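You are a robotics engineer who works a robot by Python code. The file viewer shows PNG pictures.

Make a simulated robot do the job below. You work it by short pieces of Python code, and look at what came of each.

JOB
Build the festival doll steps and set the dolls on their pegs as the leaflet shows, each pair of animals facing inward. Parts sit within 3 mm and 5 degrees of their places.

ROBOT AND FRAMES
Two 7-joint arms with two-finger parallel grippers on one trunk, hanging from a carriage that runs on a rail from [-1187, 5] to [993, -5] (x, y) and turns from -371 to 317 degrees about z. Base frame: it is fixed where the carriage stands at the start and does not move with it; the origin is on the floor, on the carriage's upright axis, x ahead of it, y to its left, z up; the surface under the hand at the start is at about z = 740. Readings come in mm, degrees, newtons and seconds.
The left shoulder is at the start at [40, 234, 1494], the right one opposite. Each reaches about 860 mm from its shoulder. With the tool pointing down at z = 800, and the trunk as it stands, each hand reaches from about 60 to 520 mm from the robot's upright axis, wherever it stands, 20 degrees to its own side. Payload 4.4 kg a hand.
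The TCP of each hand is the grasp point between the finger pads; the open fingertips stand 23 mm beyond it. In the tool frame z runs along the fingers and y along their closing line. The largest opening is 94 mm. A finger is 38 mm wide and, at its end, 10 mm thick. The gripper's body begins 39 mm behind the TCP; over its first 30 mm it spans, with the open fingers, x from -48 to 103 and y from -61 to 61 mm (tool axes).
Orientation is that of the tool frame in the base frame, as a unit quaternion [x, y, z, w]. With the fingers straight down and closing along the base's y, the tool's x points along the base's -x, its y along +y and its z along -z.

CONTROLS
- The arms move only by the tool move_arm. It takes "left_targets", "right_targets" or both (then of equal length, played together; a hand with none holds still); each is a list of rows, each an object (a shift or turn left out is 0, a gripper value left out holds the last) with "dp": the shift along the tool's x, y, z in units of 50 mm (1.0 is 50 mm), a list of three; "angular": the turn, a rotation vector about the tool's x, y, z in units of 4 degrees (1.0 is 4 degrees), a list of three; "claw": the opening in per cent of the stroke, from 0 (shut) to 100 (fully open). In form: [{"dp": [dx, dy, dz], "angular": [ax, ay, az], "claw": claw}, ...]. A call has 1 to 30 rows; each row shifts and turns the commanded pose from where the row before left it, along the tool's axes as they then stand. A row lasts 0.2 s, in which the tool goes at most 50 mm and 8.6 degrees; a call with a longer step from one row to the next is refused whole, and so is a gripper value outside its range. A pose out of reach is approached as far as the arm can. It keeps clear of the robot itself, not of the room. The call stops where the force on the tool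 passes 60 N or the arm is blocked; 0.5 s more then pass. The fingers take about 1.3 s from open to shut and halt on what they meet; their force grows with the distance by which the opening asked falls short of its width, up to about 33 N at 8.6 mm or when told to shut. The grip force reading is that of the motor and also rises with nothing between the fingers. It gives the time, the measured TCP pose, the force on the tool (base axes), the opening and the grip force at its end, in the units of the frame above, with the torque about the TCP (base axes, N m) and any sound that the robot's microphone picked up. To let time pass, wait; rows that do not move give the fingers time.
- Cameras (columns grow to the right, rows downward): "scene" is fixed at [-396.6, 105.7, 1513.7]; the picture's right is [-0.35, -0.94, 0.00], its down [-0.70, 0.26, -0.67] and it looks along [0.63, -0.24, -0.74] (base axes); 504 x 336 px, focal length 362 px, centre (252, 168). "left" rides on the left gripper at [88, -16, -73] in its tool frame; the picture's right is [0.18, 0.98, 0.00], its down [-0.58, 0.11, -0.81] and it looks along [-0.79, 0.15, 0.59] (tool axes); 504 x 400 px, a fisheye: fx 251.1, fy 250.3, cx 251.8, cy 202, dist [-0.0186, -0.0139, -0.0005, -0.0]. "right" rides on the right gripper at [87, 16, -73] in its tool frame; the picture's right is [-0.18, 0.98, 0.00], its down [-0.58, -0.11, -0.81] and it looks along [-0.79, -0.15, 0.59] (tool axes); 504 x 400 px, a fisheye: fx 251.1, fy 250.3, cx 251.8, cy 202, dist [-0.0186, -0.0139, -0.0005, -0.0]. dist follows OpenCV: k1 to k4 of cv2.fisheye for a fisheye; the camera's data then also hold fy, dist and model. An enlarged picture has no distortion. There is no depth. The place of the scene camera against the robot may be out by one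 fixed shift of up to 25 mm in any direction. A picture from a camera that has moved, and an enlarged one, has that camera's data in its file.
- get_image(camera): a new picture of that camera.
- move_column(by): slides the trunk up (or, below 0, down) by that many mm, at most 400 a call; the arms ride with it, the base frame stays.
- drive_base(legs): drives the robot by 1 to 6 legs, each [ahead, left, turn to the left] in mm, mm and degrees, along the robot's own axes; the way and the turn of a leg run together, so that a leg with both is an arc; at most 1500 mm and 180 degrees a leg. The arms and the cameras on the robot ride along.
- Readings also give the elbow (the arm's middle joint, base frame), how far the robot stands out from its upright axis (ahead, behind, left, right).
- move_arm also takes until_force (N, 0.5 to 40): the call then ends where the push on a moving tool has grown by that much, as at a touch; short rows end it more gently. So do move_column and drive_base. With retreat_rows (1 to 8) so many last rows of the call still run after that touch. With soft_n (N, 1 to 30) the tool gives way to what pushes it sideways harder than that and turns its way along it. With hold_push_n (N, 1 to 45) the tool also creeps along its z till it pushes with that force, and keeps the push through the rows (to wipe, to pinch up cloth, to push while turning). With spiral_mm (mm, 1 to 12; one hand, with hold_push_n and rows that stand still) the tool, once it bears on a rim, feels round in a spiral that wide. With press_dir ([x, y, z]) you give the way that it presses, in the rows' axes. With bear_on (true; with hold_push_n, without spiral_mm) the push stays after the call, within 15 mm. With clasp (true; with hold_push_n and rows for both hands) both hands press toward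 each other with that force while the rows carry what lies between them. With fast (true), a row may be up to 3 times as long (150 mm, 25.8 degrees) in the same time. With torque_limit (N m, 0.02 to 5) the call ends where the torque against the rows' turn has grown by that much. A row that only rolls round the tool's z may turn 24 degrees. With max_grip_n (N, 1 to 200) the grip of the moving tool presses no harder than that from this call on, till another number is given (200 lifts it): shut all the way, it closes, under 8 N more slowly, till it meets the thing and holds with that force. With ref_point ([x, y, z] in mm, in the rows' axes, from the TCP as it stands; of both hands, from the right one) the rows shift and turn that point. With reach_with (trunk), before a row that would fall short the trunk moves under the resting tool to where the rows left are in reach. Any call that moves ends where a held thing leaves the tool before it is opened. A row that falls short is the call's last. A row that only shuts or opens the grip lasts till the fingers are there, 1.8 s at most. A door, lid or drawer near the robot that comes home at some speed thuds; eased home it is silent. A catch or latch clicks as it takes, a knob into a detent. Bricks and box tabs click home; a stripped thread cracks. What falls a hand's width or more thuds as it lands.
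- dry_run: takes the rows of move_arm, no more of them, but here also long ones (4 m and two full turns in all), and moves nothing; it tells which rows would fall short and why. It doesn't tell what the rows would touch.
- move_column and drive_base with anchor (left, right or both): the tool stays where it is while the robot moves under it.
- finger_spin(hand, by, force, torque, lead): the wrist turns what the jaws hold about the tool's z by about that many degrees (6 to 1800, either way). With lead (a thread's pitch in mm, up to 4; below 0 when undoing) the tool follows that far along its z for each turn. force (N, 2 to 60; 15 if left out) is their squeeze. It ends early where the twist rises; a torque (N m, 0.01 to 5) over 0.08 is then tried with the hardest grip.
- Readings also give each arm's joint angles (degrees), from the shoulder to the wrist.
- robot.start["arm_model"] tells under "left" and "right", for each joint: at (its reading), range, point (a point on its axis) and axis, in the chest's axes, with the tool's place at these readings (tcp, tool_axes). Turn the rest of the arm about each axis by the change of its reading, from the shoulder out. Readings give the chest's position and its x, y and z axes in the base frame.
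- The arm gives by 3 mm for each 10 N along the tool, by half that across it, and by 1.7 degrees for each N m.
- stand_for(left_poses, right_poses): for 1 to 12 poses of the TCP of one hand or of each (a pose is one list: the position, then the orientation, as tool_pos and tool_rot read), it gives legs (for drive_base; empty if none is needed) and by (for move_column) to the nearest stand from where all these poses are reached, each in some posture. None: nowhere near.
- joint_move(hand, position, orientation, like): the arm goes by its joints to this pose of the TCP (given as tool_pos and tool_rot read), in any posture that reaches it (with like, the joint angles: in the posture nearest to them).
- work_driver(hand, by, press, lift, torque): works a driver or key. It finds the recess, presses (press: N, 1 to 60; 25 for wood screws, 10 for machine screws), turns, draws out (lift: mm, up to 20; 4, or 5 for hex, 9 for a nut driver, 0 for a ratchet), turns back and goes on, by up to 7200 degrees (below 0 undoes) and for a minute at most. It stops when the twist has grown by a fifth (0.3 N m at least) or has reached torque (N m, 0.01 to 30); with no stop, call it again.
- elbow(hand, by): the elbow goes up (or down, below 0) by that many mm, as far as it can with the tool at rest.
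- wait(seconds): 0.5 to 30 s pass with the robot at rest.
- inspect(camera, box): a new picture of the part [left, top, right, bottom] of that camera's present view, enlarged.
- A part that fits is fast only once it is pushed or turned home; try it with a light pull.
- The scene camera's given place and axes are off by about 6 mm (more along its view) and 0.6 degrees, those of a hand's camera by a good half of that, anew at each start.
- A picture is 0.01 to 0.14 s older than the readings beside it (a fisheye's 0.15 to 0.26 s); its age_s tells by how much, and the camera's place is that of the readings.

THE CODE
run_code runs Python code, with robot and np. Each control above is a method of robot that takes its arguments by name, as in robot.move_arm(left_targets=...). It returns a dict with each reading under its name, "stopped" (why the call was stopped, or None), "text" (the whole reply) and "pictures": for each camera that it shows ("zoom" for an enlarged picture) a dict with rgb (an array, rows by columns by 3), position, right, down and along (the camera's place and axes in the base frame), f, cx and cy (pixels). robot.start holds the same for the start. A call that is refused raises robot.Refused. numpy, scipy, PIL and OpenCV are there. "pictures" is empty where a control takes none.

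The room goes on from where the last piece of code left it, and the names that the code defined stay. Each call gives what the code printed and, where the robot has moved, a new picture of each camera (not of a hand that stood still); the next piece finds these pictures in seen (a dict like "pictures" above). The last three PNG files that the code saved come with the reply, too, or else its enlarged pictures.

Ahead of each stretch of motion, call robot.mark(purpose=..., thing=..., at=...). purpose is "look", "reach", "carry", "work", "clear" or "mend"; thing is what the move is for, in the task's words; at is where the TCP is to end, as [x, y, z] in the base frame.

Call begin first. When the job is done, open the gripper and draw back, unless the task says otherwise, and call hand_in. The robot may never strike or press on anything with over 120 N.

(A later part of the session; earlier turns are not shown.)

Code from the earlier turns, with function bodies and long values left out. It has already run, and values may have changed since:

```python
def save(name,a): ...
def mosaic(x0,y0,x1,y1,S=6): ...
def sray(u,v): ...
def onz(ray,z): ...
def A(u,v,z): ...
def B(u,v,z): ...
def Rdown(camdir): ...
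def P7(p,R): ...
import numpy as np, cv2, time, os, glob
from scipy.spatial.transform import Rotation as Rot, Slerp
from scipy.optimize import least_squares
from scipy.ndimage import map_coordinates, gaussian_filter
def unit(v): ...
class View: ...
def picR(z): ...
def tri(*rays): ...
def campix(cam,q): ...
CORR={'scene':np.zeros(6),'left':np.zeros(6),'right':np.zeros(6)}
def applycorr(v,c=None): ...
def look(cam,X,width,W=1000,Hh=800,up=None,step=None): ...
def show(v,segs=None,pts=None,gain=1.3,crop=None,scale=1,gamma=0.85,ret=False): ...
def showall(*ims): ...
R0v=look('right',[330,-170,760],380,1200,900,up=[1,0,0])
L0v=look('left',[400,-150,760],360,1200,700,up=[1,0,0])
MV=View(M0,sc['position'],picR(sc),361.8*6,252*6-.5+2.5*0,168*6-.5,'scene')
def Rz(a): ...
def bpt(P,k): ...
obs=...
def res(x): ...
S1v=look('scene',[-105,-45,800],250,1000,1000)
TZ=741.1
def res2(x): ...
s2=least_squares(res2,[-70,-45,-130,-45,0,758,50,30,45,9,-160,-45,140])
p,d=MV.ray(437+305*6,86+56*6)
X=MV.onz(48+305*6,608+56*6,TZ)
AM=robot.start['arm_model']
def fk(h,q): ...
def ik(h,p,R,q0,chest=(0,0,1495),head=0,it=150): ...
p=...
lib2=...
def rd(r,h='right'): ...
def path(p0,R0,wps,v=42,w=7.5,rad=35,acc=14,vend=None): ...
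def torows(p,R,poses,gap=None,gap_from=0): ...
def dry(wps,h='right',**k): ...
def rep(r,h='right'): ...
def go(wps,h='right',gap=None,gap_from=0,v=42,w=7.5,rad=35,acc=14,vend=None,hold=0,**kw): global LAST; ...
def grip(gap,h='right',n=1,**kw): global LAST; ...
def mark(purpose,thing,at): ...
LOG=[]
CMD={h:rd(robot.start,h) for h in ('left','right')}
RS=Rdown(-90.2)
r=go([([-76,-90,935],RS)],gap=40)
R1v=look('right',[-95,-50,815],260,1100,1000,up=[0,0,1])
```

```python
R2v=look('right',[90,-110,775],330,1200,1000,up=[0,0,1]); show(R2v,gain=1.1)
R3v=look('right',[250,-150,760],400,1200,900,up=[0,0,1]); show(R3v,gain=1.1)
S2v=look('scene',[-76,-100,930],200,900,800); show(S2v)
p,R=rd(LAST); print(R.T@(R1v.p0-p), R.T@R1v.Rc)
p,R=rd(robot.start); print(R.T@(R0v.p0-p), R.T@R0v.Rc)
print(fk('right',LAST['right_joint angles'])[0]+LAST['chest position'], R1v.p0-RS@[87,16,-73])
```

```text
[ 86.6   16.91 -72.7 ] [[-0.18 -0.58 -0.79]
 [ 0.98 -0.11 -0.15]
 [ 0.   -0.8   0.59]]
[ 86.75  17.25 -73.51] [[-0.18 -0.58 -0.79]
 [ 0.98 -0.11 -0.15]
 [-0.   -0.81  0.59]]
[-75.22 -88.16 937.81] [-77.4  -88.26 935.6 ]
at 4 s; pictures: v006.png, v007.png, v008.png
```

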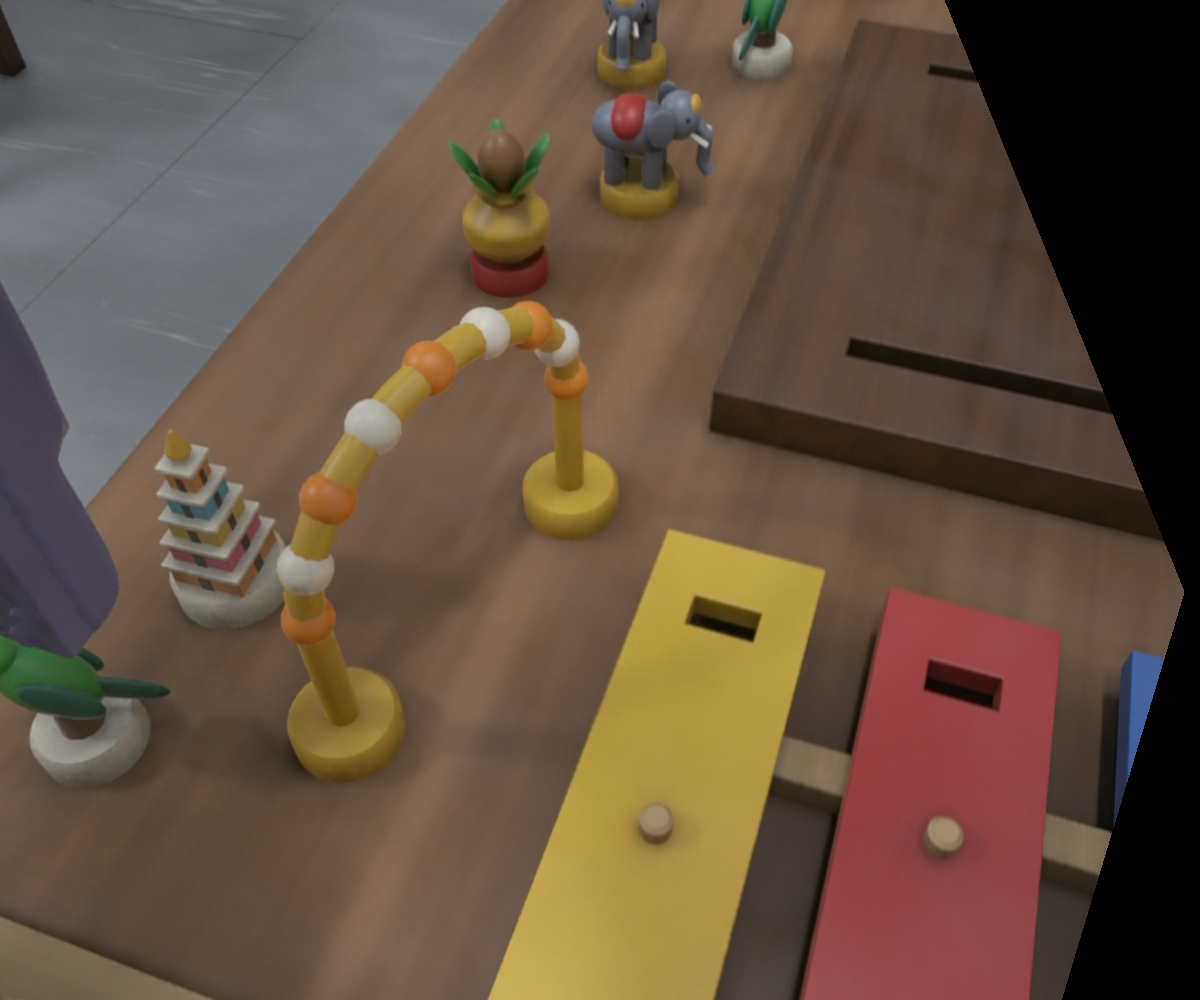

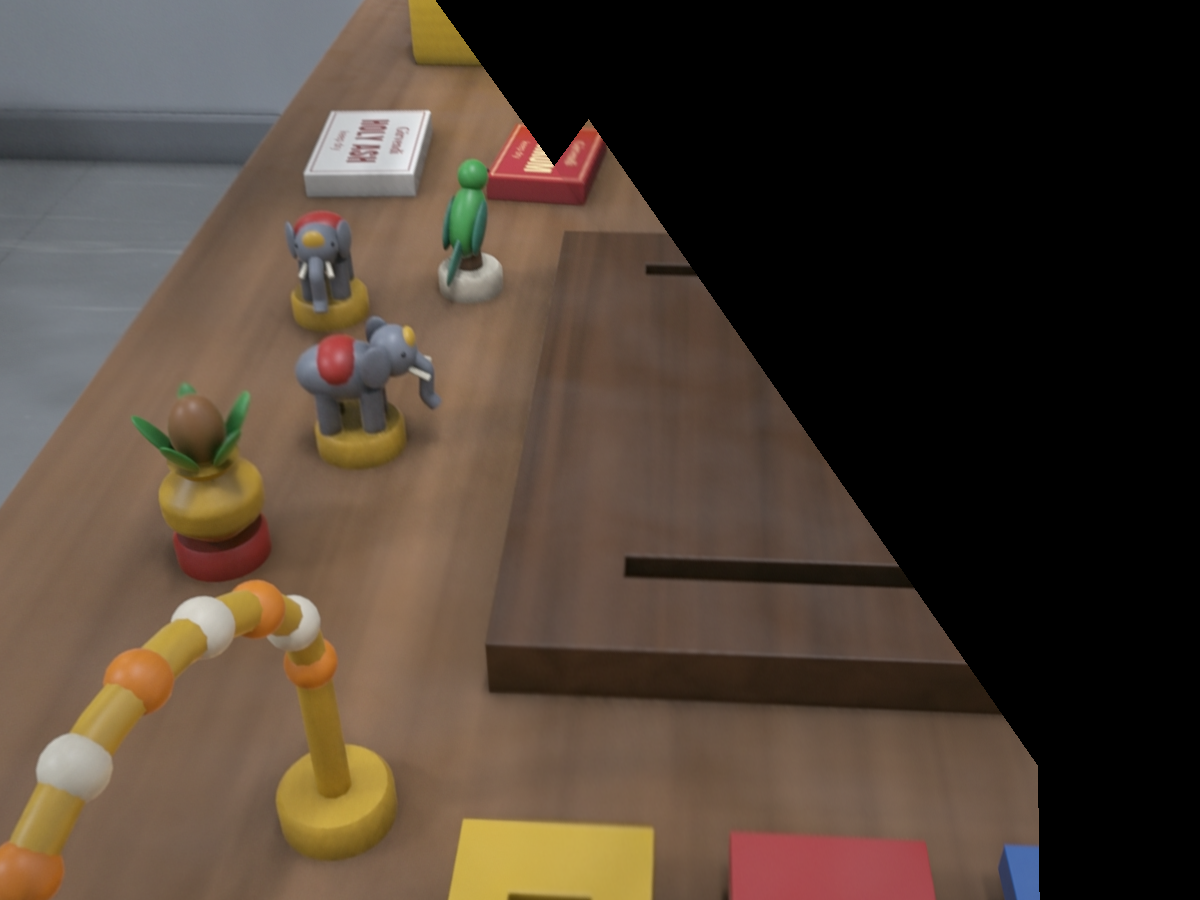

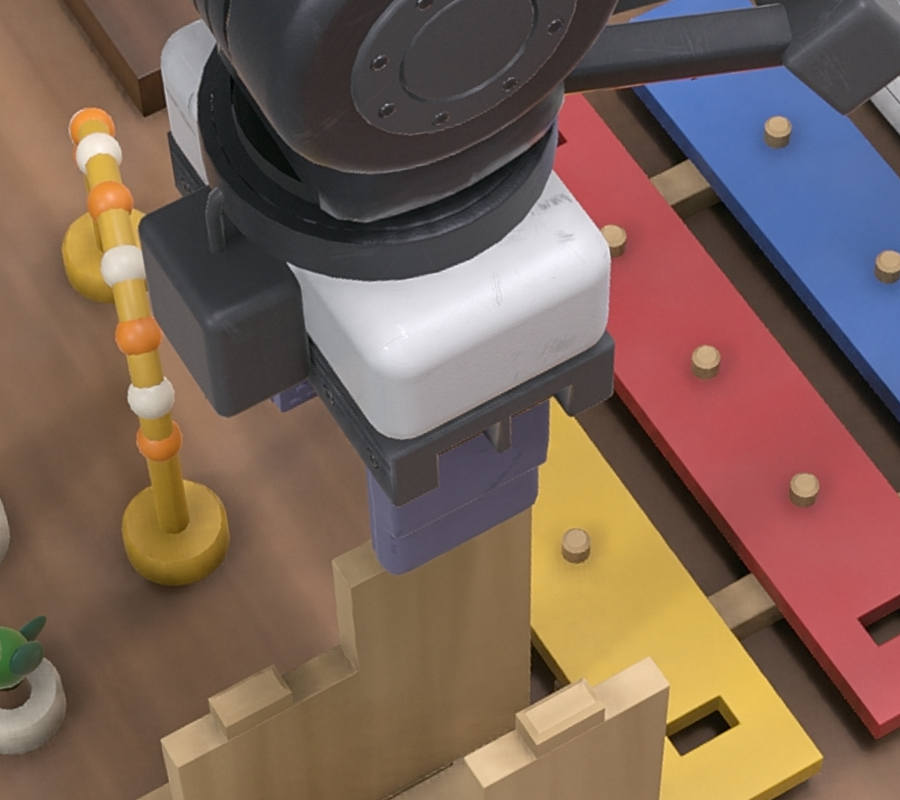

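```python
lib3=r'''
POSE=['x','y','z','rx','ry','rz']
def opose(P,n):
    return np.array([P[n+'.x'],P[n+'.y'],P[n+'.z']]),Rot.from_euler('zyx',[P[n+'.rz'],P[n+'.ry'],P[n+'.rx']],degrees=True).as_matrix()
def setpose(n,p,R,kind=None):
    if np.isscalar(R): R=Rz(R)
    e=Rot.from_matrix(R).as_euler('zyx',degrees=True)
    for k,a in zip(POSE,[*p,e[2],e[1],e[0]]): P[n+'.'+k]=float(a)
    if kind: KIND[n]=kind
def pp(n): return np.array([P[n+'.'+k] for k in POSE])
def rect(cx,cy,lx,ly,z):
    c=[(cx-lx/2,cy-ly/2,z),(cx+lx/2,cy-ly/2,z),(cx+lx/2,cy+ly/2,z),(cx-lx/2,cy+ly/2,z)]
    return [(c[i],c[(i+1)%4]) for i in range(4)]
def boxe(cx,cy,lx,ly,z0,z1):
    a=rect(cx,cy,lx,ly,z0); b=rect(cx,cy,lx,ly,z1); return a+b+[(a[i][0],b[i][0]) for i in range(4)]
_a=np.linspace(0,2*np.pi,120,endpoint=False)
def ring(cx,cy,r,z): return np.column_stack([cx+r*np.cos(_a),cy+r*np.sin(_a),np.full(len(_a),z)])
_i=np.arange(2500)+.5; SPH=np.column_stack([np.sqrt(1-(1-2*_i/2500)**2)*np.cos(2.399963*_i),np.sqrt(1-(1-2*_i/2500)**2)*np.sin(2.399963*_i),1-2*_i/2500])
def shape(P,k):
    E=[];Bx=[];Cv=[]
    if k=='base':
        E=boxe(0,0,P['L'],P['W'],-P['T'],0)+rect(P['S']/2,0,P['sw'],P['sl'],0)+rect(-P['S']/2,0,P['sw'],P['sl'],0)
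        Bx=[((-P['L']/2,-P['W']/2,-P['T']),(P['L']/2,P['W']/2,0))]
    elif k in('side','sidet'):
        r,h,s,t=P['run'],P['h1'],P['rise'],P['th']/2
        pr=[(1.5*r,0),(1.5*r,h),(.5*r,h),(.5*r,h+s),(-.5*r,h+s),(-.5*r,h+2*s),(-1.5*r,h+2*s),(-1.5*r,0)]
        for i,(a,b) in enumerate(zip(pr[:-1],pr[1:])):
            for x in(-t,t):
                if i%2: E+=[((x,*a),(x,a[0]-15,a[1])),((x,b[0]+15,b[1]),(x,*b))]
                else: E.append(((x,*a),(x,*b)))
        E+=[((-t,*a),(t,*a)) for i,a in enumerate(pr) if i not in(2,4)]
        if k=='sidet':
            for x in(-t,t): E+=[((x,1.5*r,0),(x,51,0)),((x,-1.5*r,0),(x,-51,0))]
        for i in range(3):
            Bx+=[((-t,-1.5*r,0),(t,(1.5-i)*r,h+i*s)),((-t,(1-i)*r-9.5,0),(t,(1-i)*r+9.5,h+i*s+7))]
        Bx.append(((-t,-50,-14),(t,50,5)))
    elif k in('blue','yellow','red'):
        E=boxe(0,0,P['pl'],P['pw'],-P['pt'],0)+rect(P['S']/2,0,P['hw'],P['hl'],0)+rect(-P['S']/2,0,P['hw'],P['hl'],0)
        Bx=[((-P['pl']/2,-P['pw']/2,-P['pt']),(P['pl']/2,P['pw']/2,0))]
        for x in([-1,1] if k=='yellow' else [-1,0,1]):
            x=x*P['g'+k]; Cv.append(np.vstack([ring(x,0,P['pr'],0),ring(x,0,P['pr'],P['ph']-1.2),ring(x,0,P['pr']-.9,P['ph'])]))
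    else: return shape2(P,k)
    return np.array(E,float),Bx,Cv
def toolboxes(p,R,gap):
    g=gap/2; b=[((-31,-56,-250),(31,56,-38)),((-50,-25,-250),(0,25,-45)),((70,-5,-105),(110,36,-56)),((-50,-50,-260),(50,50,-95)),((0,5,-105),(90,28,-80))]
    for s in(-1,1):
        for t,z in((10.5,23.5),(15,8)): b.append(((-20,min(s*(g-.7),s*(g+t)),-40),(20,max(s*(g-.7),s*(g+t)),z)))
    return [(p,R,np.array(l,float),np.array(u,float)) for l,u in b]
def hidden(X,c,boxes):
    hid=np.zeros(len(X),bool)
    for p,R,l,u in boxes:
        o=(X-p)@R; cc=(c-p)@R
        if (cc>l).all() and (cc<u).all(): continue
        d=cc-o; d[np.abs(d)<1e-9]=1e-9; t0=(l+.03-o)/d; t1=(u-.03-o)/d
        a=np.minimum(t0,t1).max(1); b=np.maximum(t0,t1).min(1); hid|=(a<b)&(b>0)&(a<1)
    return hid
def occl(v,names):
    bs=[]
    for n in names:
        p,R=opose(P,n); bs+=[(p,R,np.array(l,float),np.array(u,float)) for l,u in shape(P,KIND[n])[1]]
    if getattr(v,'tool',None): bs+=toolboxes(*v.tool)
    return bs
def setcam(P,v):
    c=np.array([P[v.cam+'.'+k]+P.get(str(getattr(v,'st',''))+'.'+k,0) for k in POSE]); applycorr(v,c)
def assoc(v,n,others=(),rng=6,thr=3.,dpx=9,edges=None,cvx=None):
    setcam(P,v)
    if not hasattr(v,'sm'):
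        v.sm=gaussian_filter(np.sqrt(v.img/255)*255,(1,1,0)); v.ok=cv2.erode(getattr(v,'mask',v.img.sum(2)>0).astype(np.uint8),np.ones((25,25)),borderValue=0,borderType=cv2.BORDER_CONSTANT)>0
    E,_,Cv=shape(P,KIND[n]); p,R=opose(P,n); I0=[];I1=[];Tt=[];N=[];G=[]
    Lp=np.vstack([np.reshape(E,(-1,3))]+Cv); Wp=Lp@R.T+p; U=v.proj(Wp); front=(Wp-v.p)@v.R[:,2]>5
    for i in range(len(E)):
        if edges is not None and i not in edges: continue
        a,b=U[2*i],U[2*i+1]; l=np.linalg.norm(b-a)
        if l<12 or not(front[2*i] or front[2*i+1]): continue
        m=int(np.clip(l/dpx,3,150)); e=min(.3,5/l); t=np.linspace(e,1-e,m); d=(b-a)/l
        I0+=[2*i]*m;I1+=[2*i+1]*m;Tt+=list(t);N+=[(d[1],-d[0])]*m;G+=[i]*m
    o=2*len(E)
    for j,c in enumerate(Cv):
        u=U[o:o+len(c)]
        if cvx is None or j in cvx:
            m=int(np.clip(np.ptp(u,axis=0).mean()*3.14/dpx*1.5,20,120))
            for a in np.linspace(0,2*np.pi,m,endpoint=False):
                d=(np.cos(a),np.sin(a)); k=o+int(np.argmax(u@d)); I0.append(k);I1.append(k);Tt.append(0);N.append(d);G.append(1000+j)
        o+=len(c)
    if not I0: return None
    I0,I1,Tt,N,G=map(np.array,(I0,I1,Tt,N,G)); X=Wp[I0]*(1-Tt[:,None])+Wp[I1]*Tt[:,None]; u=v.proj(X); h,w=v.ok.shape
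    ok=(u[:,0]>0)&(u[:,0]<w-1)&(u[:,1]>0)&(u[:,1]<h-1)&((X-v.p)@v.R[:,2]>5); ok[ok]=v.ok[u[ok,1].astype(int),u[ok,0].astype(int)]
    ok&=~hidden(X,v.p,occl(v,set(others)|{n}))
    for poly in getattr(v,'excl',[]): ok&=np.array([cv2.pointPolygonTest(np.float32(poly),(float(a),float(b)),False)<0 for a,b in u])
    I0,I1,Tt,N,u,G=I0[ok],I1[ok],Tt[ok],N[ok],u[ok],G[ok]
    if len(u)==0: return None
    s=np.arange(-rng-1,rng+1.01,.5); Q=u[:,None]+s[None,:,None]*N[:,None]; Tn=N[:,::-1]*[1,-1]
    pr=sum(np.stack([map_coordinates(v.sm[...,c],[Q[...,1]+k*Tn[:,1:2],Q[...,0]+k*Tn[:,0:1]],order=1,mode='nearest') for c in range(3)],-1) for k in(-2,0,2))/3
    g=np.linalg.norm(pr[:,2:]-pr[:,:-2],axis=2); s=s[1:-1]
    pk=np.zeros_like(g); pk[:,1:-1]=(g[:,1:-1]>=g[:,:-2])&(g[:,1:-1]>g[:,2:])
    k=np.argmax(pk*g*np.exp(-.5*(s/(rng*.8))**2),1); ii=np.arange(len(k)); ok=(pk[ii,k]>0)&(g[ii,k]>thr); k=np.clip(k,1,len(s)-2)
    a,b,c=g[ii,k-1],g[ii,k],g[ii,k+1]; off=s[k]+.5*np.clip(.5*(a-c)/(a-2*b+c-1e-9),-1,1)
    return dict(v=v,n=n,I0=I0[ok],I1=I1[ok],T=Tt[ok][:,None],N=N[ok],m=(u+off[:,None]*N)[ok],G=G[ok])
def ores(P,O,cache=None):
    cache={} if cache is None else cache; out=[]
    for o in O:
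        v,n=o['v'],o['n']
        if id(v) not in cache: setcam(P,v); cache[id(v)]=1
        if n not in cache:
            E,_,Cv=shape(P,KIND[n]); cache[n]=(np.vstack([np.reshape(E,(-1,3))]+Cv),*opose(P,n))
        Lp,p,R=cache[n]; X=(Lp[o['I0']]*(1-o['T'])+Lp[o['I1']]*o['T'])@R.T+p
        out.append(((v.proj(X)-o['m'])*o['N']).sum(1) if len(X) else np.zeros(0))
    return out
def solve(O,free,prior={},pts=[],wt=.5,extra=None):
    def f(x):
        Q=dict(P); Q.update(zip(free,x)); r=ores(Q,O); r=[wt*np.sign(a)*.7*np.sqrt(np.log1p((a/.7)**2)) for a in r]
        for v,n,q,uv in pts:
            setcam(Q,v); p,R=opose(Q,n); r.append((v.proj(p+R@np.array(q(Q) if callable(q) else q,float))[0]-uv)/1.5)
        r.append(np.array([(Q[k]-m)/s for k,(m,s) in prior.items() if k in free]))
        if extra: r.append(np.atleast_1d(extra(Q)))
        return np.concatenate(r)
    s=least_squares(f,[P[k] for k in free],x_scale='jac',max_nfev=25); P.update(zip(free,map(float,s.x))); f(s.x)
    return dict(zip(free,np.sqrt(np.diag(np.linalg.pinv(s.jac.T@s.jac)))))
def fit(pairs,free,prior={},rngs=(8,4,2.5),pts=[],thr=3.,extra=None,quiet=False,keep=[]):
    for rg in rngs:
        O=[assoc(v,n,others=ns+(list(a[0]) if a else []),rng=rg,thr=thr) for v,ns,*a in pairs for n in ns]; O=[o for o in O if o is not None and len(o['m'])]
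        sd=solve(O+keep,free,prior,pts,extra=extra)
    if not quiet:
        print(' '.join('%s=%.2f(%.2f)'%(k,P[k],sd[k]) for k in free))
        print('  fit',[(o['n'],len(r),round(float(np.median(np.abs(r))),2)) for o,r in zip(O,ores(P,O))])
    return O
def keys(n,ks=POSE): return [n+'.'+k for k in ks]
def station(name,*vs,sp=.5,sr=.06):
    for k in POSE: P[name+'.'+k]=0.; PRI[name+'.'+k]=(0,sp if len(k)==1 else sr)
    for v in vs: v.st=name
def over(v,names,**k):
    setcam(P,v); segs=[]; bs=occl(v,names)
    for n in names:
        E,_,Cv=shape(P,KIND[n]); p,R=opose(P,n)
        for a,b in E:
            X=(a+np.linspace(0,1,max(4,int(np.linalg.norm(b-a)/1.5)//2*2))[:,None]*(b-a))@R.T+p; h=hidden(X,v.p,bs)|((X-v.p)@v.R[:,2]<5)
            segs+=[X[i:i+2] for i in range(0,len(X)-1,2) if not(h[i] or h[i+1])]
        for c in Cv:
            X=c@R.T+p; i=cv2.convexHull(v.proj(X).astype(np.float32),returnPoints=False)[:,0]; X=X[np.r_[i,i[0]]]; segs+=[X[j:j+4] for j in range(0,len(X)-1,6)]
    return show(v,segs=segs+k.pop('segs',[]),**k)
'''
exec(lib3)
P=dict(L=257.2,W=174.9,T=19,S=188,sl=100.8,sw=9.9,run=49.8,h1=34.6,rise=42,th=8.8,pl=238,pw=46,pt=8,hw=10,hl=20,pr=4.2,ph=7,gblue=57.2,gyellow=31,gred=49.2); KIND={}; PRI={}
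for c in CORR:
    for k,a in zip(POSE,CORR[c]): P[c+'.'+k]=float(a); PRI[c+'.'+k]=(0,(15 if c=='scene' else 2.) if len(k)==1 else (.4 if c=='scene' else .25))
setpose('base',[295,-221.6,760.2],-.3,'base'); setpose('s0',[-75.9,-45,760.2],-.15,'side'); setpose('s1',[-135.7,-44.7,760.2],-.15,'side')
setpose('Y',[-13,-158.2,761],-.2,'yellow'); setpose('R',[-13.2,-222,761],-.2,'red'); setpose('B',[-13.6,-285.9,761],-.2,'blue')
station('r0',R0v); station('l0',L0v); station('r1',R1v,R2v,R3v)
for v in (R1v,R2v,R3v,S2v): v.tool=(*rd(LAST),39.5)
def bq(k): 
    return (lambda Q:[k[1]*Q['L']/2,k[2]*Q['W']/2,-k[3]*Q['T']]) if k[0]=='c' else (lambda Q:[k[1]*Q['S']/2+k[2]*Q['sw']/2,k[3]*Q['sl']/2,0])
pts=[(v,'base',bq(k),uv) for v,k,uv in obs+[(R3v,('c',-1,1,0),(485,645)),(R3v,('c',1,1,0),(564,231)),(R3v,('s',-1,1,1),(625,557))] if k[0]!='h']
def sq(sx,ky,kz): return lambda Q:[sx*Q['th']/2,ky*Q['run'],0 if kz<0 else Q['h1']+kz*Q['rise']]
pts+=[(R1v,'s1',sq(-1,-1.5,2),(178,632)),(R1v,'s1',sq(1,-1.5,2),(237,633)),(R1v,'s1',sq(1,-1.5,-1),(362,838)),(R1v,'s1',sq(1,1.5,0),(402,304)),(R1v,'s0',sq(-1,-1.5,2),(582,635)),(R1v,'s0',sq(1,-1.5,2),(641,636)),(R1v,'s0',sq(1,-1.5,-1),(604,840)),(R1v,'s0',sq(1,1.5,0),(598,305)),
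(S1v,'s1',sq(-1,1.5,-1),(298,794)),(S1v,'s1',sq(1,1.5,0),(270,718)),(S1v,'s1',sq(-1,-1.5,2),(858,354)),(S1v,'s0',sq(-1,1.5,-1),(202,599)),(S1v,'s0',sq(1,1.5,0),(175,517)),(S1v,'s0',sq(-1,-1.5,2),(738,148))]
def pq(a,b): return lambda Q:[a*Q['pl']/2,b*Q['pw']/2,0]
pts+=[(R2v,'Y',pq(1,1),(667,530)),(R2v,'Y',pq(1,-1),(826,569)),(R1v,'Y',pq(-1,1),(359,902)),(R2v,'R',pq(1,1),(890,588)),(R2v,'R',pq(1,-1),(1062,631)),(R2v,'B',pq(1,1),(1133,651))]
for n,ps in dict(Y=[(414,157),(512,127),(772,620),(659,660)],R=[(550,115),(645,87),(925,563),(816,601)],B=[(682,75),(775,47),(1074,509),(968,546)]).items():
    pts+=[(MV,n,pq(*ab),(u+1200,v+1080)) for (u,v),ab in zip(ps,[(1,1),(1,-1),(-1,-1),(-1,1)])]
F4=['x','y','z','rz']
free=['L','W','T','S','sl','sw','run','h1','rise','th','pl','pw']+sum([keys(n,F4) for n in ('base','s0','s1','Y','R','B')],[])+sum([keys(n) for n in ('scene','left','right','r0','l0','r1')],[])
t=time.time(); sd=solve([],free,PRI,pts); print(' '.join('%s=%.2f(%.2f)'%(k,P[k],sd[k]) for k in free))
free+=['pt','hw','hl','pr','ph','gblue','gyellow','gred','s0.ry','s1.ry']
al=['base','s0','s1','Y','R','B']
O0=fit([(MV,al),(R0v,['base']),(L0v,['base']),(R1v,['s0','s1','Y']),(R2v,['base','Y','R','B']),(R3v,['base'])],free,PRI,rngs=(4,2.5)); print(time.time()-t)
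over(R1v,al,gain=1.1); over(MV,al,crop=(1330,1080,2340,2000))
```

```text
L=261.63(1.10) W=177.30(0.72) T=19.33(0.52) S=191.54(0.88) sl=102.07(0.46) sw=10.02(0.28) run=50.32(0.26) h1=35.28(0.92) rise=42.52(0.40) th=8.79(0.20) pl=241.60(1.15) pw=46.22(0.35) base.x=293.46(1.42) base.y=-220.08(1.16) base.z=754.78(2.04) base.rz=-0.35(0.15) s0.x=-84.05(1.24) s0.y=-41.71(1.59) s0.z=755.50(2.31) s0.rz=-0.27(0.21) s1.x=-144.46(1.31) s1.y=-41.57(1.63) s1.z=755.35(2.29) s1.rz=-0.32(0.20) Y.x=-19.22(1.02) Y.y=-156.00(1.19) Y.z=755.94(2.18) Y.rz=-0.20(0.17) R.x=-19.63(1.22) R.y=-220.39(1.12) R.z=756.36(2.53) R.rz=-0.30(0.20) B.x=-20.48(1.33) B.y=-284.65(1.21) B.z=756.95(2.78) B.rz=-0.39(0.21) scene.x=19.03(2.83) scene.y=1.32(2.53) scene.z=-14.42(3.36) scene.rx=0.22(0.12) scene.ry=-0.90(0.15) scene.rz=0.14(0.14) left.x=3.57(1.58) left.y=0.02(1.64) left.z=-0.43(1.67) left.rx=0.08(0.23) left.ry=0.02(0.20) left.rz=0.20(0.18) right.x=-0.55(1.13) right.y=-2.56(1.46) right.z=-2.71(1.35) right.rx=-0.30(0.14) right.ry=-0.66(0.14) right.rz=0.34(0.11) r0.x=0.07(0.49) r0.y=-0.05(0.49) r0.z=0.06(0.49) r0.rx=-0.01(0.06) r0.ry=0.03(0.06) r0.rz=-0.05(0.06) l0.x=0.22(0.49) l0.y=0.00(0.49) l0.z=-0.03(0.50) l0.rx=0.00(0.06) l0.ry=0.00(0.06) l0.rz=0.01(0.06) r1.x=-0.10(0.50) r1.y=-0.11(0.49) r1.z=-0.23(0.49) r1.rx=-0.01(0.06) r1.ry=-0.07(0.06) r1.rz=0.07(0.06)
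L=262.75(0.91) W=177.71(0.60) T=19.15(0.14) S=191.80(0.68) sl=101.87(0.52) sw=9.47(0.15) run=50.44(0.20) h1=36.41(1.06) rise=42.36(0.21) th=8.95(0.07) pl=242.06(0.87) pw=46.39(0.17) base.x=293.82(1.30) base.y=-219.81(1.09) base.z=754.73(1.94) base.rz=-0.34(0.14) s0.x=-84.05(1.11) s0.y=-41.17(1.45) s0.z=754.41(2.17) s0.rz=-0.21(0.15) s1.x=-144.61(1.17) s1.y=-40.91(1.49) s1.z=754.44(2.16) s1.rz=-0.20(0.16) Y.x=-18.93(0.88) Y.y=-155.68(1.09) Y.z=755.82(1.92) Y.rz=-0.23(0.14) R.x=-19.50(0.80) R.y=-220.05(0.92) R.z=756.37(1.95) R.rz=-0.27(0.14) B.x=-19.73(0.79) B.y=-284.71(0.84) B.z=756.36(2.09) B.rz=-0.29(0.15) scene.x=19.31(2.17) scene.y=2.64(1.71) scene.z=-14.67(2.84) scene.rx=0.29(0.06) scene.ry=-0.93(0.11) scene.rz=0.16(0.11) left.x=4.10(1.51) left.y=0.70(1.58) left.z=0.05(1.62) left.rx=0.05(0.21) left.ry=0.01(0.17) left.rz=0.16(0.16) right.x=-0.67(0.89) right.y=-2.58(1.37) right.z=-2.31(1.28) right.rx=-0.32(0.08) right.ry=-0.64(0.12) right.rz=0.34(0.10) r0.x=0.01(0.49) r0.y=-0.29(0.48) r0.z=0.25(0.48) r0.rx=-0.03(0.06) r0.ry=0.07(0.06) r0.rz=-0.09(0.06) l0.x=0.26(0.49) l0.y=0.04(0.49) l0.z=0.00(0.49) l0.rx=0.00(0.06) l0.ry=0.00(0.06) l0.rz=0.01(0.06) r1.x=-0.05(0.50) r1.y=0.13(0.47) r1.z=-0.40(0.48) r1.rx=0.01(0.06) r1.ry=-0.11(0.05) r1.rz=0.11(0.05) pt=8.85(0.21) hw=9.87(0.21) hl=19.20(0.23) pr=3.88(0.08) ph=7.21(0.33) gblue=58.57(0.30) gyellow=32.32(0.20) gred=50.48(0.23) s0.ry=-0.02(0.10) s1.ry=-0.05(0.11)
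  fit [('base', 340, 0.23), ('s0', 106, 0.2), ('s1', 106, 0.17), ('Y', 239, 0.14), ('R', 312, 0.14), ('B', 313, 0.09), ('base', 288, 0.74), ('base', 183, 0.26), ('s0', 133, 0.32), ('s1', 139, 0.23), ('Y', 98, 0.12), ('base', 211, 0.27), ('Y', 271, 0.14), ('R', 250, 0.22), ('B', 39, 0.1), ('base', 225, 0.26)]
5.9561357498168945
at 4 s; pictures: v009.png, v010.png
```

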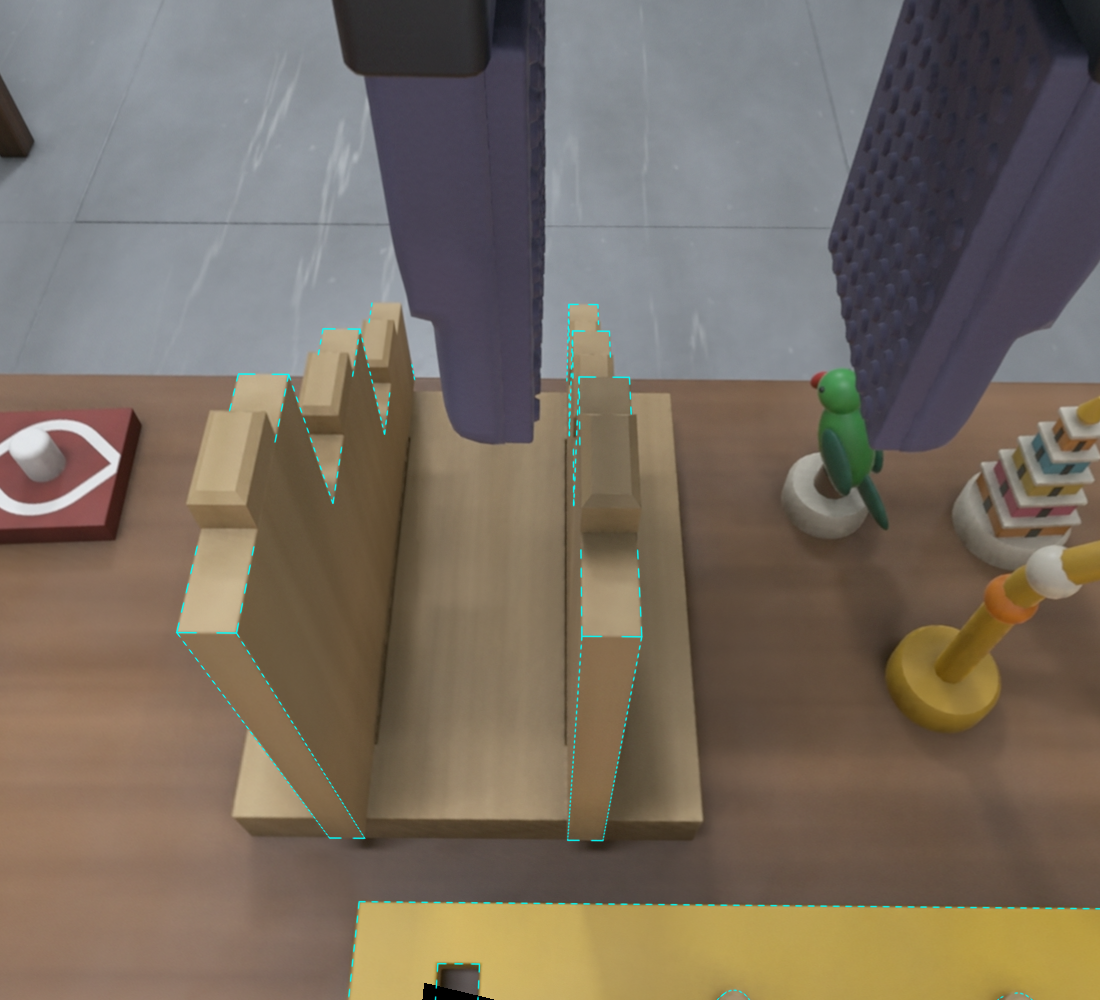

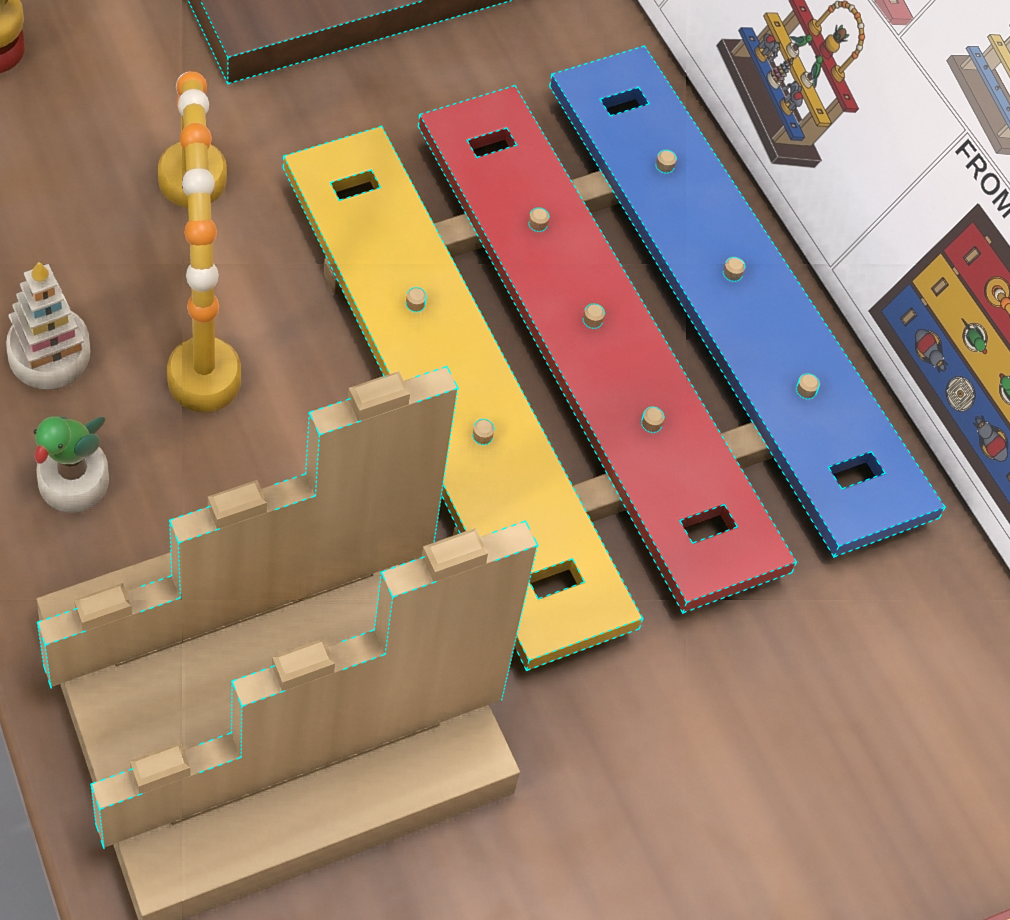

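```python
PRI['S']=(190,.1); PRI['pl']=(240,.15); PRI['L']=(260,.2)
for k in 'xyz': PRI['right.r'+k]=(0,.35); PRI['left.r'+k]=(0,.35); PRI['scene.r'+k]=(0,.6); PRI['right.'+k]=(0,3); PRI['left.'+k]=(0,3)
pairs0=[(MV,al),(R0v,['base']),(L0v,['base']),(R1v,['s0','s1','Y']),(R2v,['base','Y','R','B']),(R3v,['base'])]
ex0=lambda Q:np.array([Q['Y.z']-Q['R.z'],Q['B.z']-Q['R.z'],Q['s0.z']-Q['s1.z']])/.05
O0=fit(pairs0,free,PRI,rngs=(4,4,2.5),extra=ex0)
def fsegs(p,R,gap):
    return [np.array(e)@R.T+p for s in(-1,1) for e in boxe(0,s*(gap/2+5),38,10,-25,23)]
showall(over(R1v,[],segs=fsegs(*R1v.tool),gain=1.3,crop=(300,0,1100,600),ret=True),over(S2v,[],segs=fsegs(*R1v.tool),crop=(200,300,650,620),scale=1.6,ret=True)); over(R0v,['base'],gain=1.1,crop=(450,50,1150,900))
```

```text
L=260.14(0.15) W=176.18(0.31) T=19.01(0.12) S=190.00(0.09) sl=100.82(0.44) sw=9.40(0.14) run=50.00(0.09) h1=35.84(1.06) rise=41.89(0.17) th=8.87(0.06) pl=239.96(0.13) pw=45.97(0.06) base.x=290.96(1.02) base.y=-221.50(1.15) base.z=757.78(2.29) base.rz=-0.36(0.19) s0.x=-83.48(1.42) s0.y=-44.85(0.80) s0.z=757.93(2.51) s0.rz=-0.16(0.20) s1.x=-143.41(1.42) s1.y=-44.63(0.89) s1.z=757.93(2.51) s1.rz=-0.13(0.20) Y.x=-18.80(1.10) Y.y=-158.17(0.71) Y.z=758.84(2.25) Y.rz=-0.19(0.19) R.x=-19.08(0.95) R.y=-222.09(0.70) R.z=758.85(2.25) R.rz=-0.21(0.19) B.x=-19.32(0.82) B.y=-286.17(0.69) B.z=758.85(2.25) B.rz=-0.25(0.19) scene.x=23.59(2.27) scene.y=1.31(2.09) scene.z=-8.13(2.00) scene.rx=0.28(0.06) scene.ry=-1.01(0.14) scene.rz=0.17(0.15) left.x=2.07(1.73) left.y=-1.20(2.06) left.z=-1.77(1.99) left.rx=0.28(0.26) left.ry=-0.12(0.22) left.rz=0.10(0.20) right.x=-1.86(1.01) right.y=-3.75(1.88) right.z=-4.61(1.51) right.rx=-0.38(0.08) right.ry=-0.57(0.16) right.rz=0.28(0.12) r0.x=0.10(0.49) r0.y=-0.54(0.47) r0.z=0.32(0.48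) r0.rx=-0.03(0.06) r0.ry=0.11(0.05) r0.rz=-0.13(0.05) l0.x=0.06(0.50) l0.y=-0.03(0.50) l0.z=-0.05(0.50) l0.rx=0.01(0.06) l0.ry=-0.00(0.06) l0.rz=0.00(0.06) r1.x=-0.15(0.49) r1.y=0.44(0.47) r1.z=-0.45(0.48) r1.rx=0.02(0.06) r1.ry=-0.13(0.05) r1.rz=0.14(0.05) pt=8.79(0.20) hw=9.77(0.20) hl=19.02(0.22) pr=3.87(0.08) ph=7.15(0.32) gblue=58.05(0.21) gyellow=32.08(0.15) gred=50.02(0.15) s0.ry=-0.01(0.10) s1.ry=-0.09(0.11)
  fit [('base', 340, 0.28), ('s0', 106, 0.22), ('s1', 109, 0.18), ('Y', 240, 0.14), ('R', 312, 0.15), ('B', 313, 0.08), ('base', 319, 0.42), ('base', 187, 0.23), ('s0', 134, 0.31), ('s1', 140, 0.25), ('Y', 98, 0.15), ('base', 213, 0.28), ('Y', 271, 0.13), ('R', 240, 0.35), ('B', 39, 0.14), ('base', 225, 0.31)]
at 4 s; pictures: v011.png, v012.png
```

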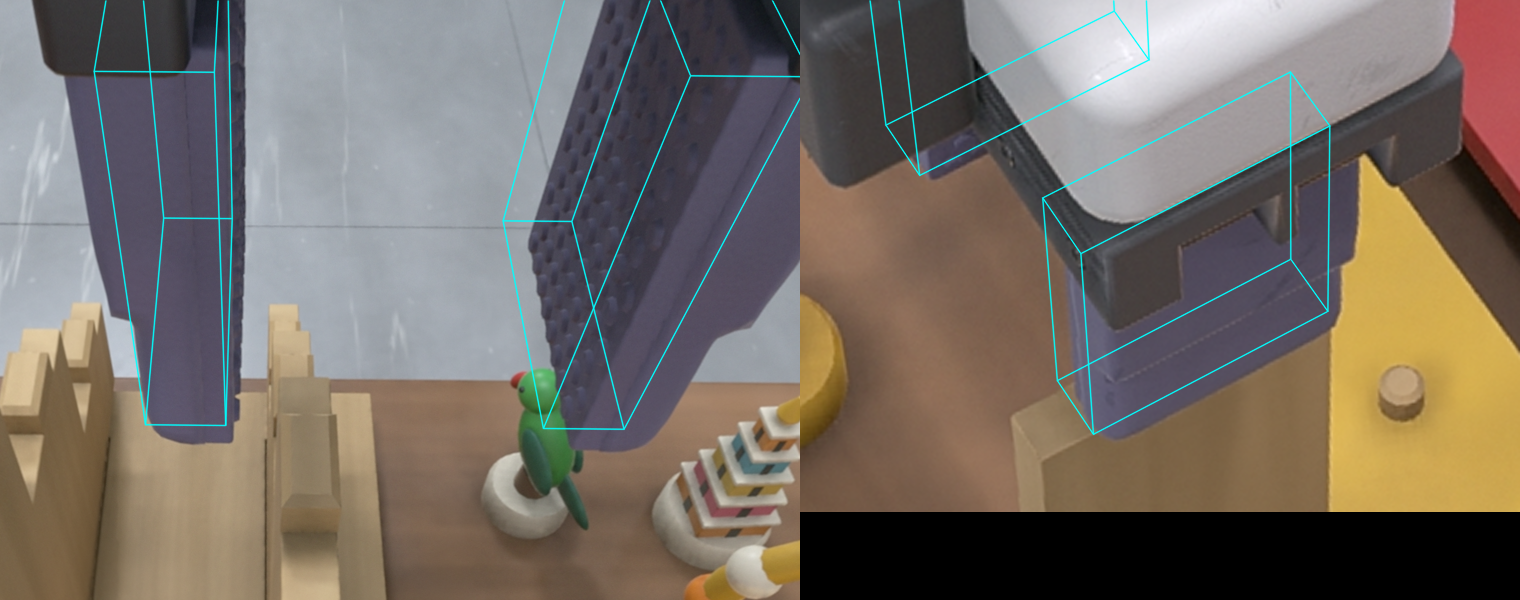

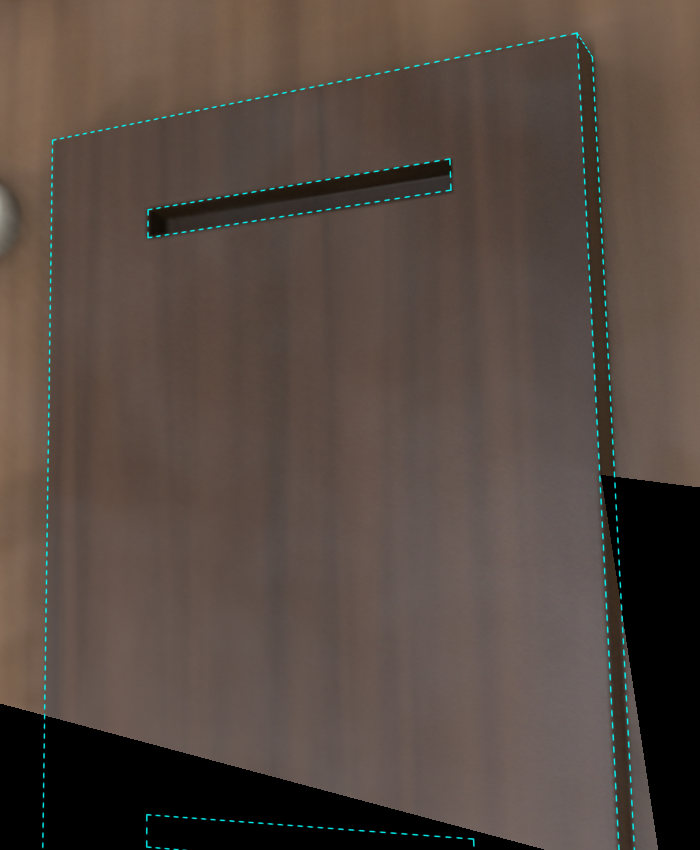

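```python
setpose('t1',*rd(LAST)); P['fo']=0.; PRI['fo']=(0.3,.5)
fq=lambda x,s,z,g:(lambda Q:[x,s*(g/2+Q['fo']),z])
fpts=[(R1v,'t1',fq(-19,-1,23,39.5),(828,241)),(R1v,'t1',fq(19,-1,23,39.5),(871,450)),(R1v,'t1',fq(19,1,23,39.5),(534,443)),(S2v,'t1',fq(-19,-1,23,39.5),(281,413))]
for k,a in zip(POSE,pp('t1')): PRI['t1.'+k]=(a,.4)
for c in CORR: P[c+'.f']=0.; PRI[c+'.f']=(0,.5)
def setcam(P,v):
    c=np.array([P[v.cam+'.'+k]+P.get(str(getattr(v,'st',''))+'.'+k,0) for k in POSE]); applycorr(v,c)
    if not hasattr(v,'f0'): v.f0=v.f
    v.f=v.f0
O0=fit(pairs0,free+['fo']+keys('t1','xyz'),PRI,rngs=(3,2.5),extra=ex0,pts=fpts)
showall(over(R1v,[],segs=fsegs(*R1v.tool),gain=1.3,crop=(300,0,1100,600),ret=True),over(S2v,[],segs=fsegs(*R1v.tool),crop=(200,300,650,620),scale=1.6,ret=True))
for v,r in ((R0v,robot.start),(R1v,LAST)):
    print(np.round(fk('right',r['right_joint angles'])[1].T@v.Rc*100,2).ravel(), np.round(rd(r)[1].T@v.Rc*100,2).ravel())
```

```text
L=260.11(0.15) W=176.33(0.29) T=19.16(0.13) S=190.00(0.09) sl=100.73(0.46) sw=9.60(0.14) run=50.39(0.12) h1=35.90(1.18) rise=41.88(0.23) th=8.78(0.07) pl=240.05(0.13) pw=45.99(0.06) base.x=290.09(0.52) base.y=-219.11(0.68) base.z=759.63(0.75) base.rz=-0.20(0.11) s0.x=-85.41(0.50) s0.y=-43.48(0.43) s0.z=761.23(1.26) s0.rz=-0.13(0.13) s1.x=-145.25(0.52) s1.y=-43.50(0.46) s1.z=761.22(1.26) s1.rz=0.05(0.14) Y.x=-20.39(0.40) Y.y=-156.86(0.41) Y.z=761.03(0.56) Y.rz=0.03(0.11) R.x=-20.49(0.39) R.y=-220.89(0.41) R.z=761.05(0.56) R.rz=0.04(0.12) B.x=-20.62(0.43) B.y=-285.12(0.43) B.z=761.05(0.56) B.rz=0.02(0.12) scene.x=25.09(1.23) scene.y=-3.98(1.24) scene.z=-13.88(0.84) scene.rx=-0.01(0.07) scene.ry=-1.19(0.09) scene.rz=0.14(0.10) left.x=4.86(1.26) left.y=0.08(1.45) left.z=-3.53(1.63) left.rx=0.31(0.26) left.ry=-0.01(0.19) left.rz=0.04(0.18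) right.x=0.35(0.56) right.y=-1.53(0.63) right.z=-5.22(0.68) right.rx=-0.25(0.08) right.ry=-0.45(0.11) right.rz=0.12(0.07) r0.x=0.15(0.48) r0.y=-0.62(0.45) r0.z=-0.02(0.47) r0.rx=0.00(0.06) r0.ry=0.14(0.05) r0.rz=-0.12(0.05) l0.x=0.14(0.49) l0.y=0.00(0.49) l0.z=-0.10(0.50) l0.rx=0.01(0.06) l0.ry=-0.00(0.06) l0.rz=0.00(0.06) r1.x=-0.14(0.47) r1.y=0.57(0.45) r1.z=-0.12(0.46) r1.rx=-0.01(0.06) r1.ry=-0.15(0.05) r1.rz=0.12(0.05) pt=9.00(0.21) hw=9.73(0.21) hl=19.06(0.22) pr=3.85(0.08) ph=7.33(0.32) gblue=58.12(0.22) gyellow=31.89(0.16) gred=49.97(0.16) s0.ry=-0.11(0.11) s1.ry=-0.01(0.12) fo=1.15(0.13) t1.x=-76.01(0.38) t1.y=-89.13(0.36) t1.z=935.72(0.39)
  fit [('base', 340, 0.2), ('s0', 106, 0.98), ('s1', 110, 0.33), ('Y', 242, 0.21), ('R', 311, 0.2), ('B', 313, 0.12), ('base', 328, 0.38), ('base', 194, 0.29), ('s0', 117, 0.42), ('s1', 132, 0.27), ('Y', 98, 0.15), ('base', 212, 0.49), ('Y', 271, 0.13), ('R', 231, 0.41), ('B', 39, 0.23), ('base', 225, 0.53)]
[-18.34 -58.18 -79.24  98.3  -10.72 -14.88   0.16 -80.63  59.16] [-18.22 -58.29 -79.19  98.33 -10.81 -14.67  -0.01 -80.53  59.28]
[-18.14 -58.31 -79.19  98.34 -10.75 -14.61   0.01 -80.53  59.29] [-18.3  -58.35 -79.12  98.31 -10.79 -14.78   0.08 -80.49  59.34]
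at 4 s; pictures: v013.png
```

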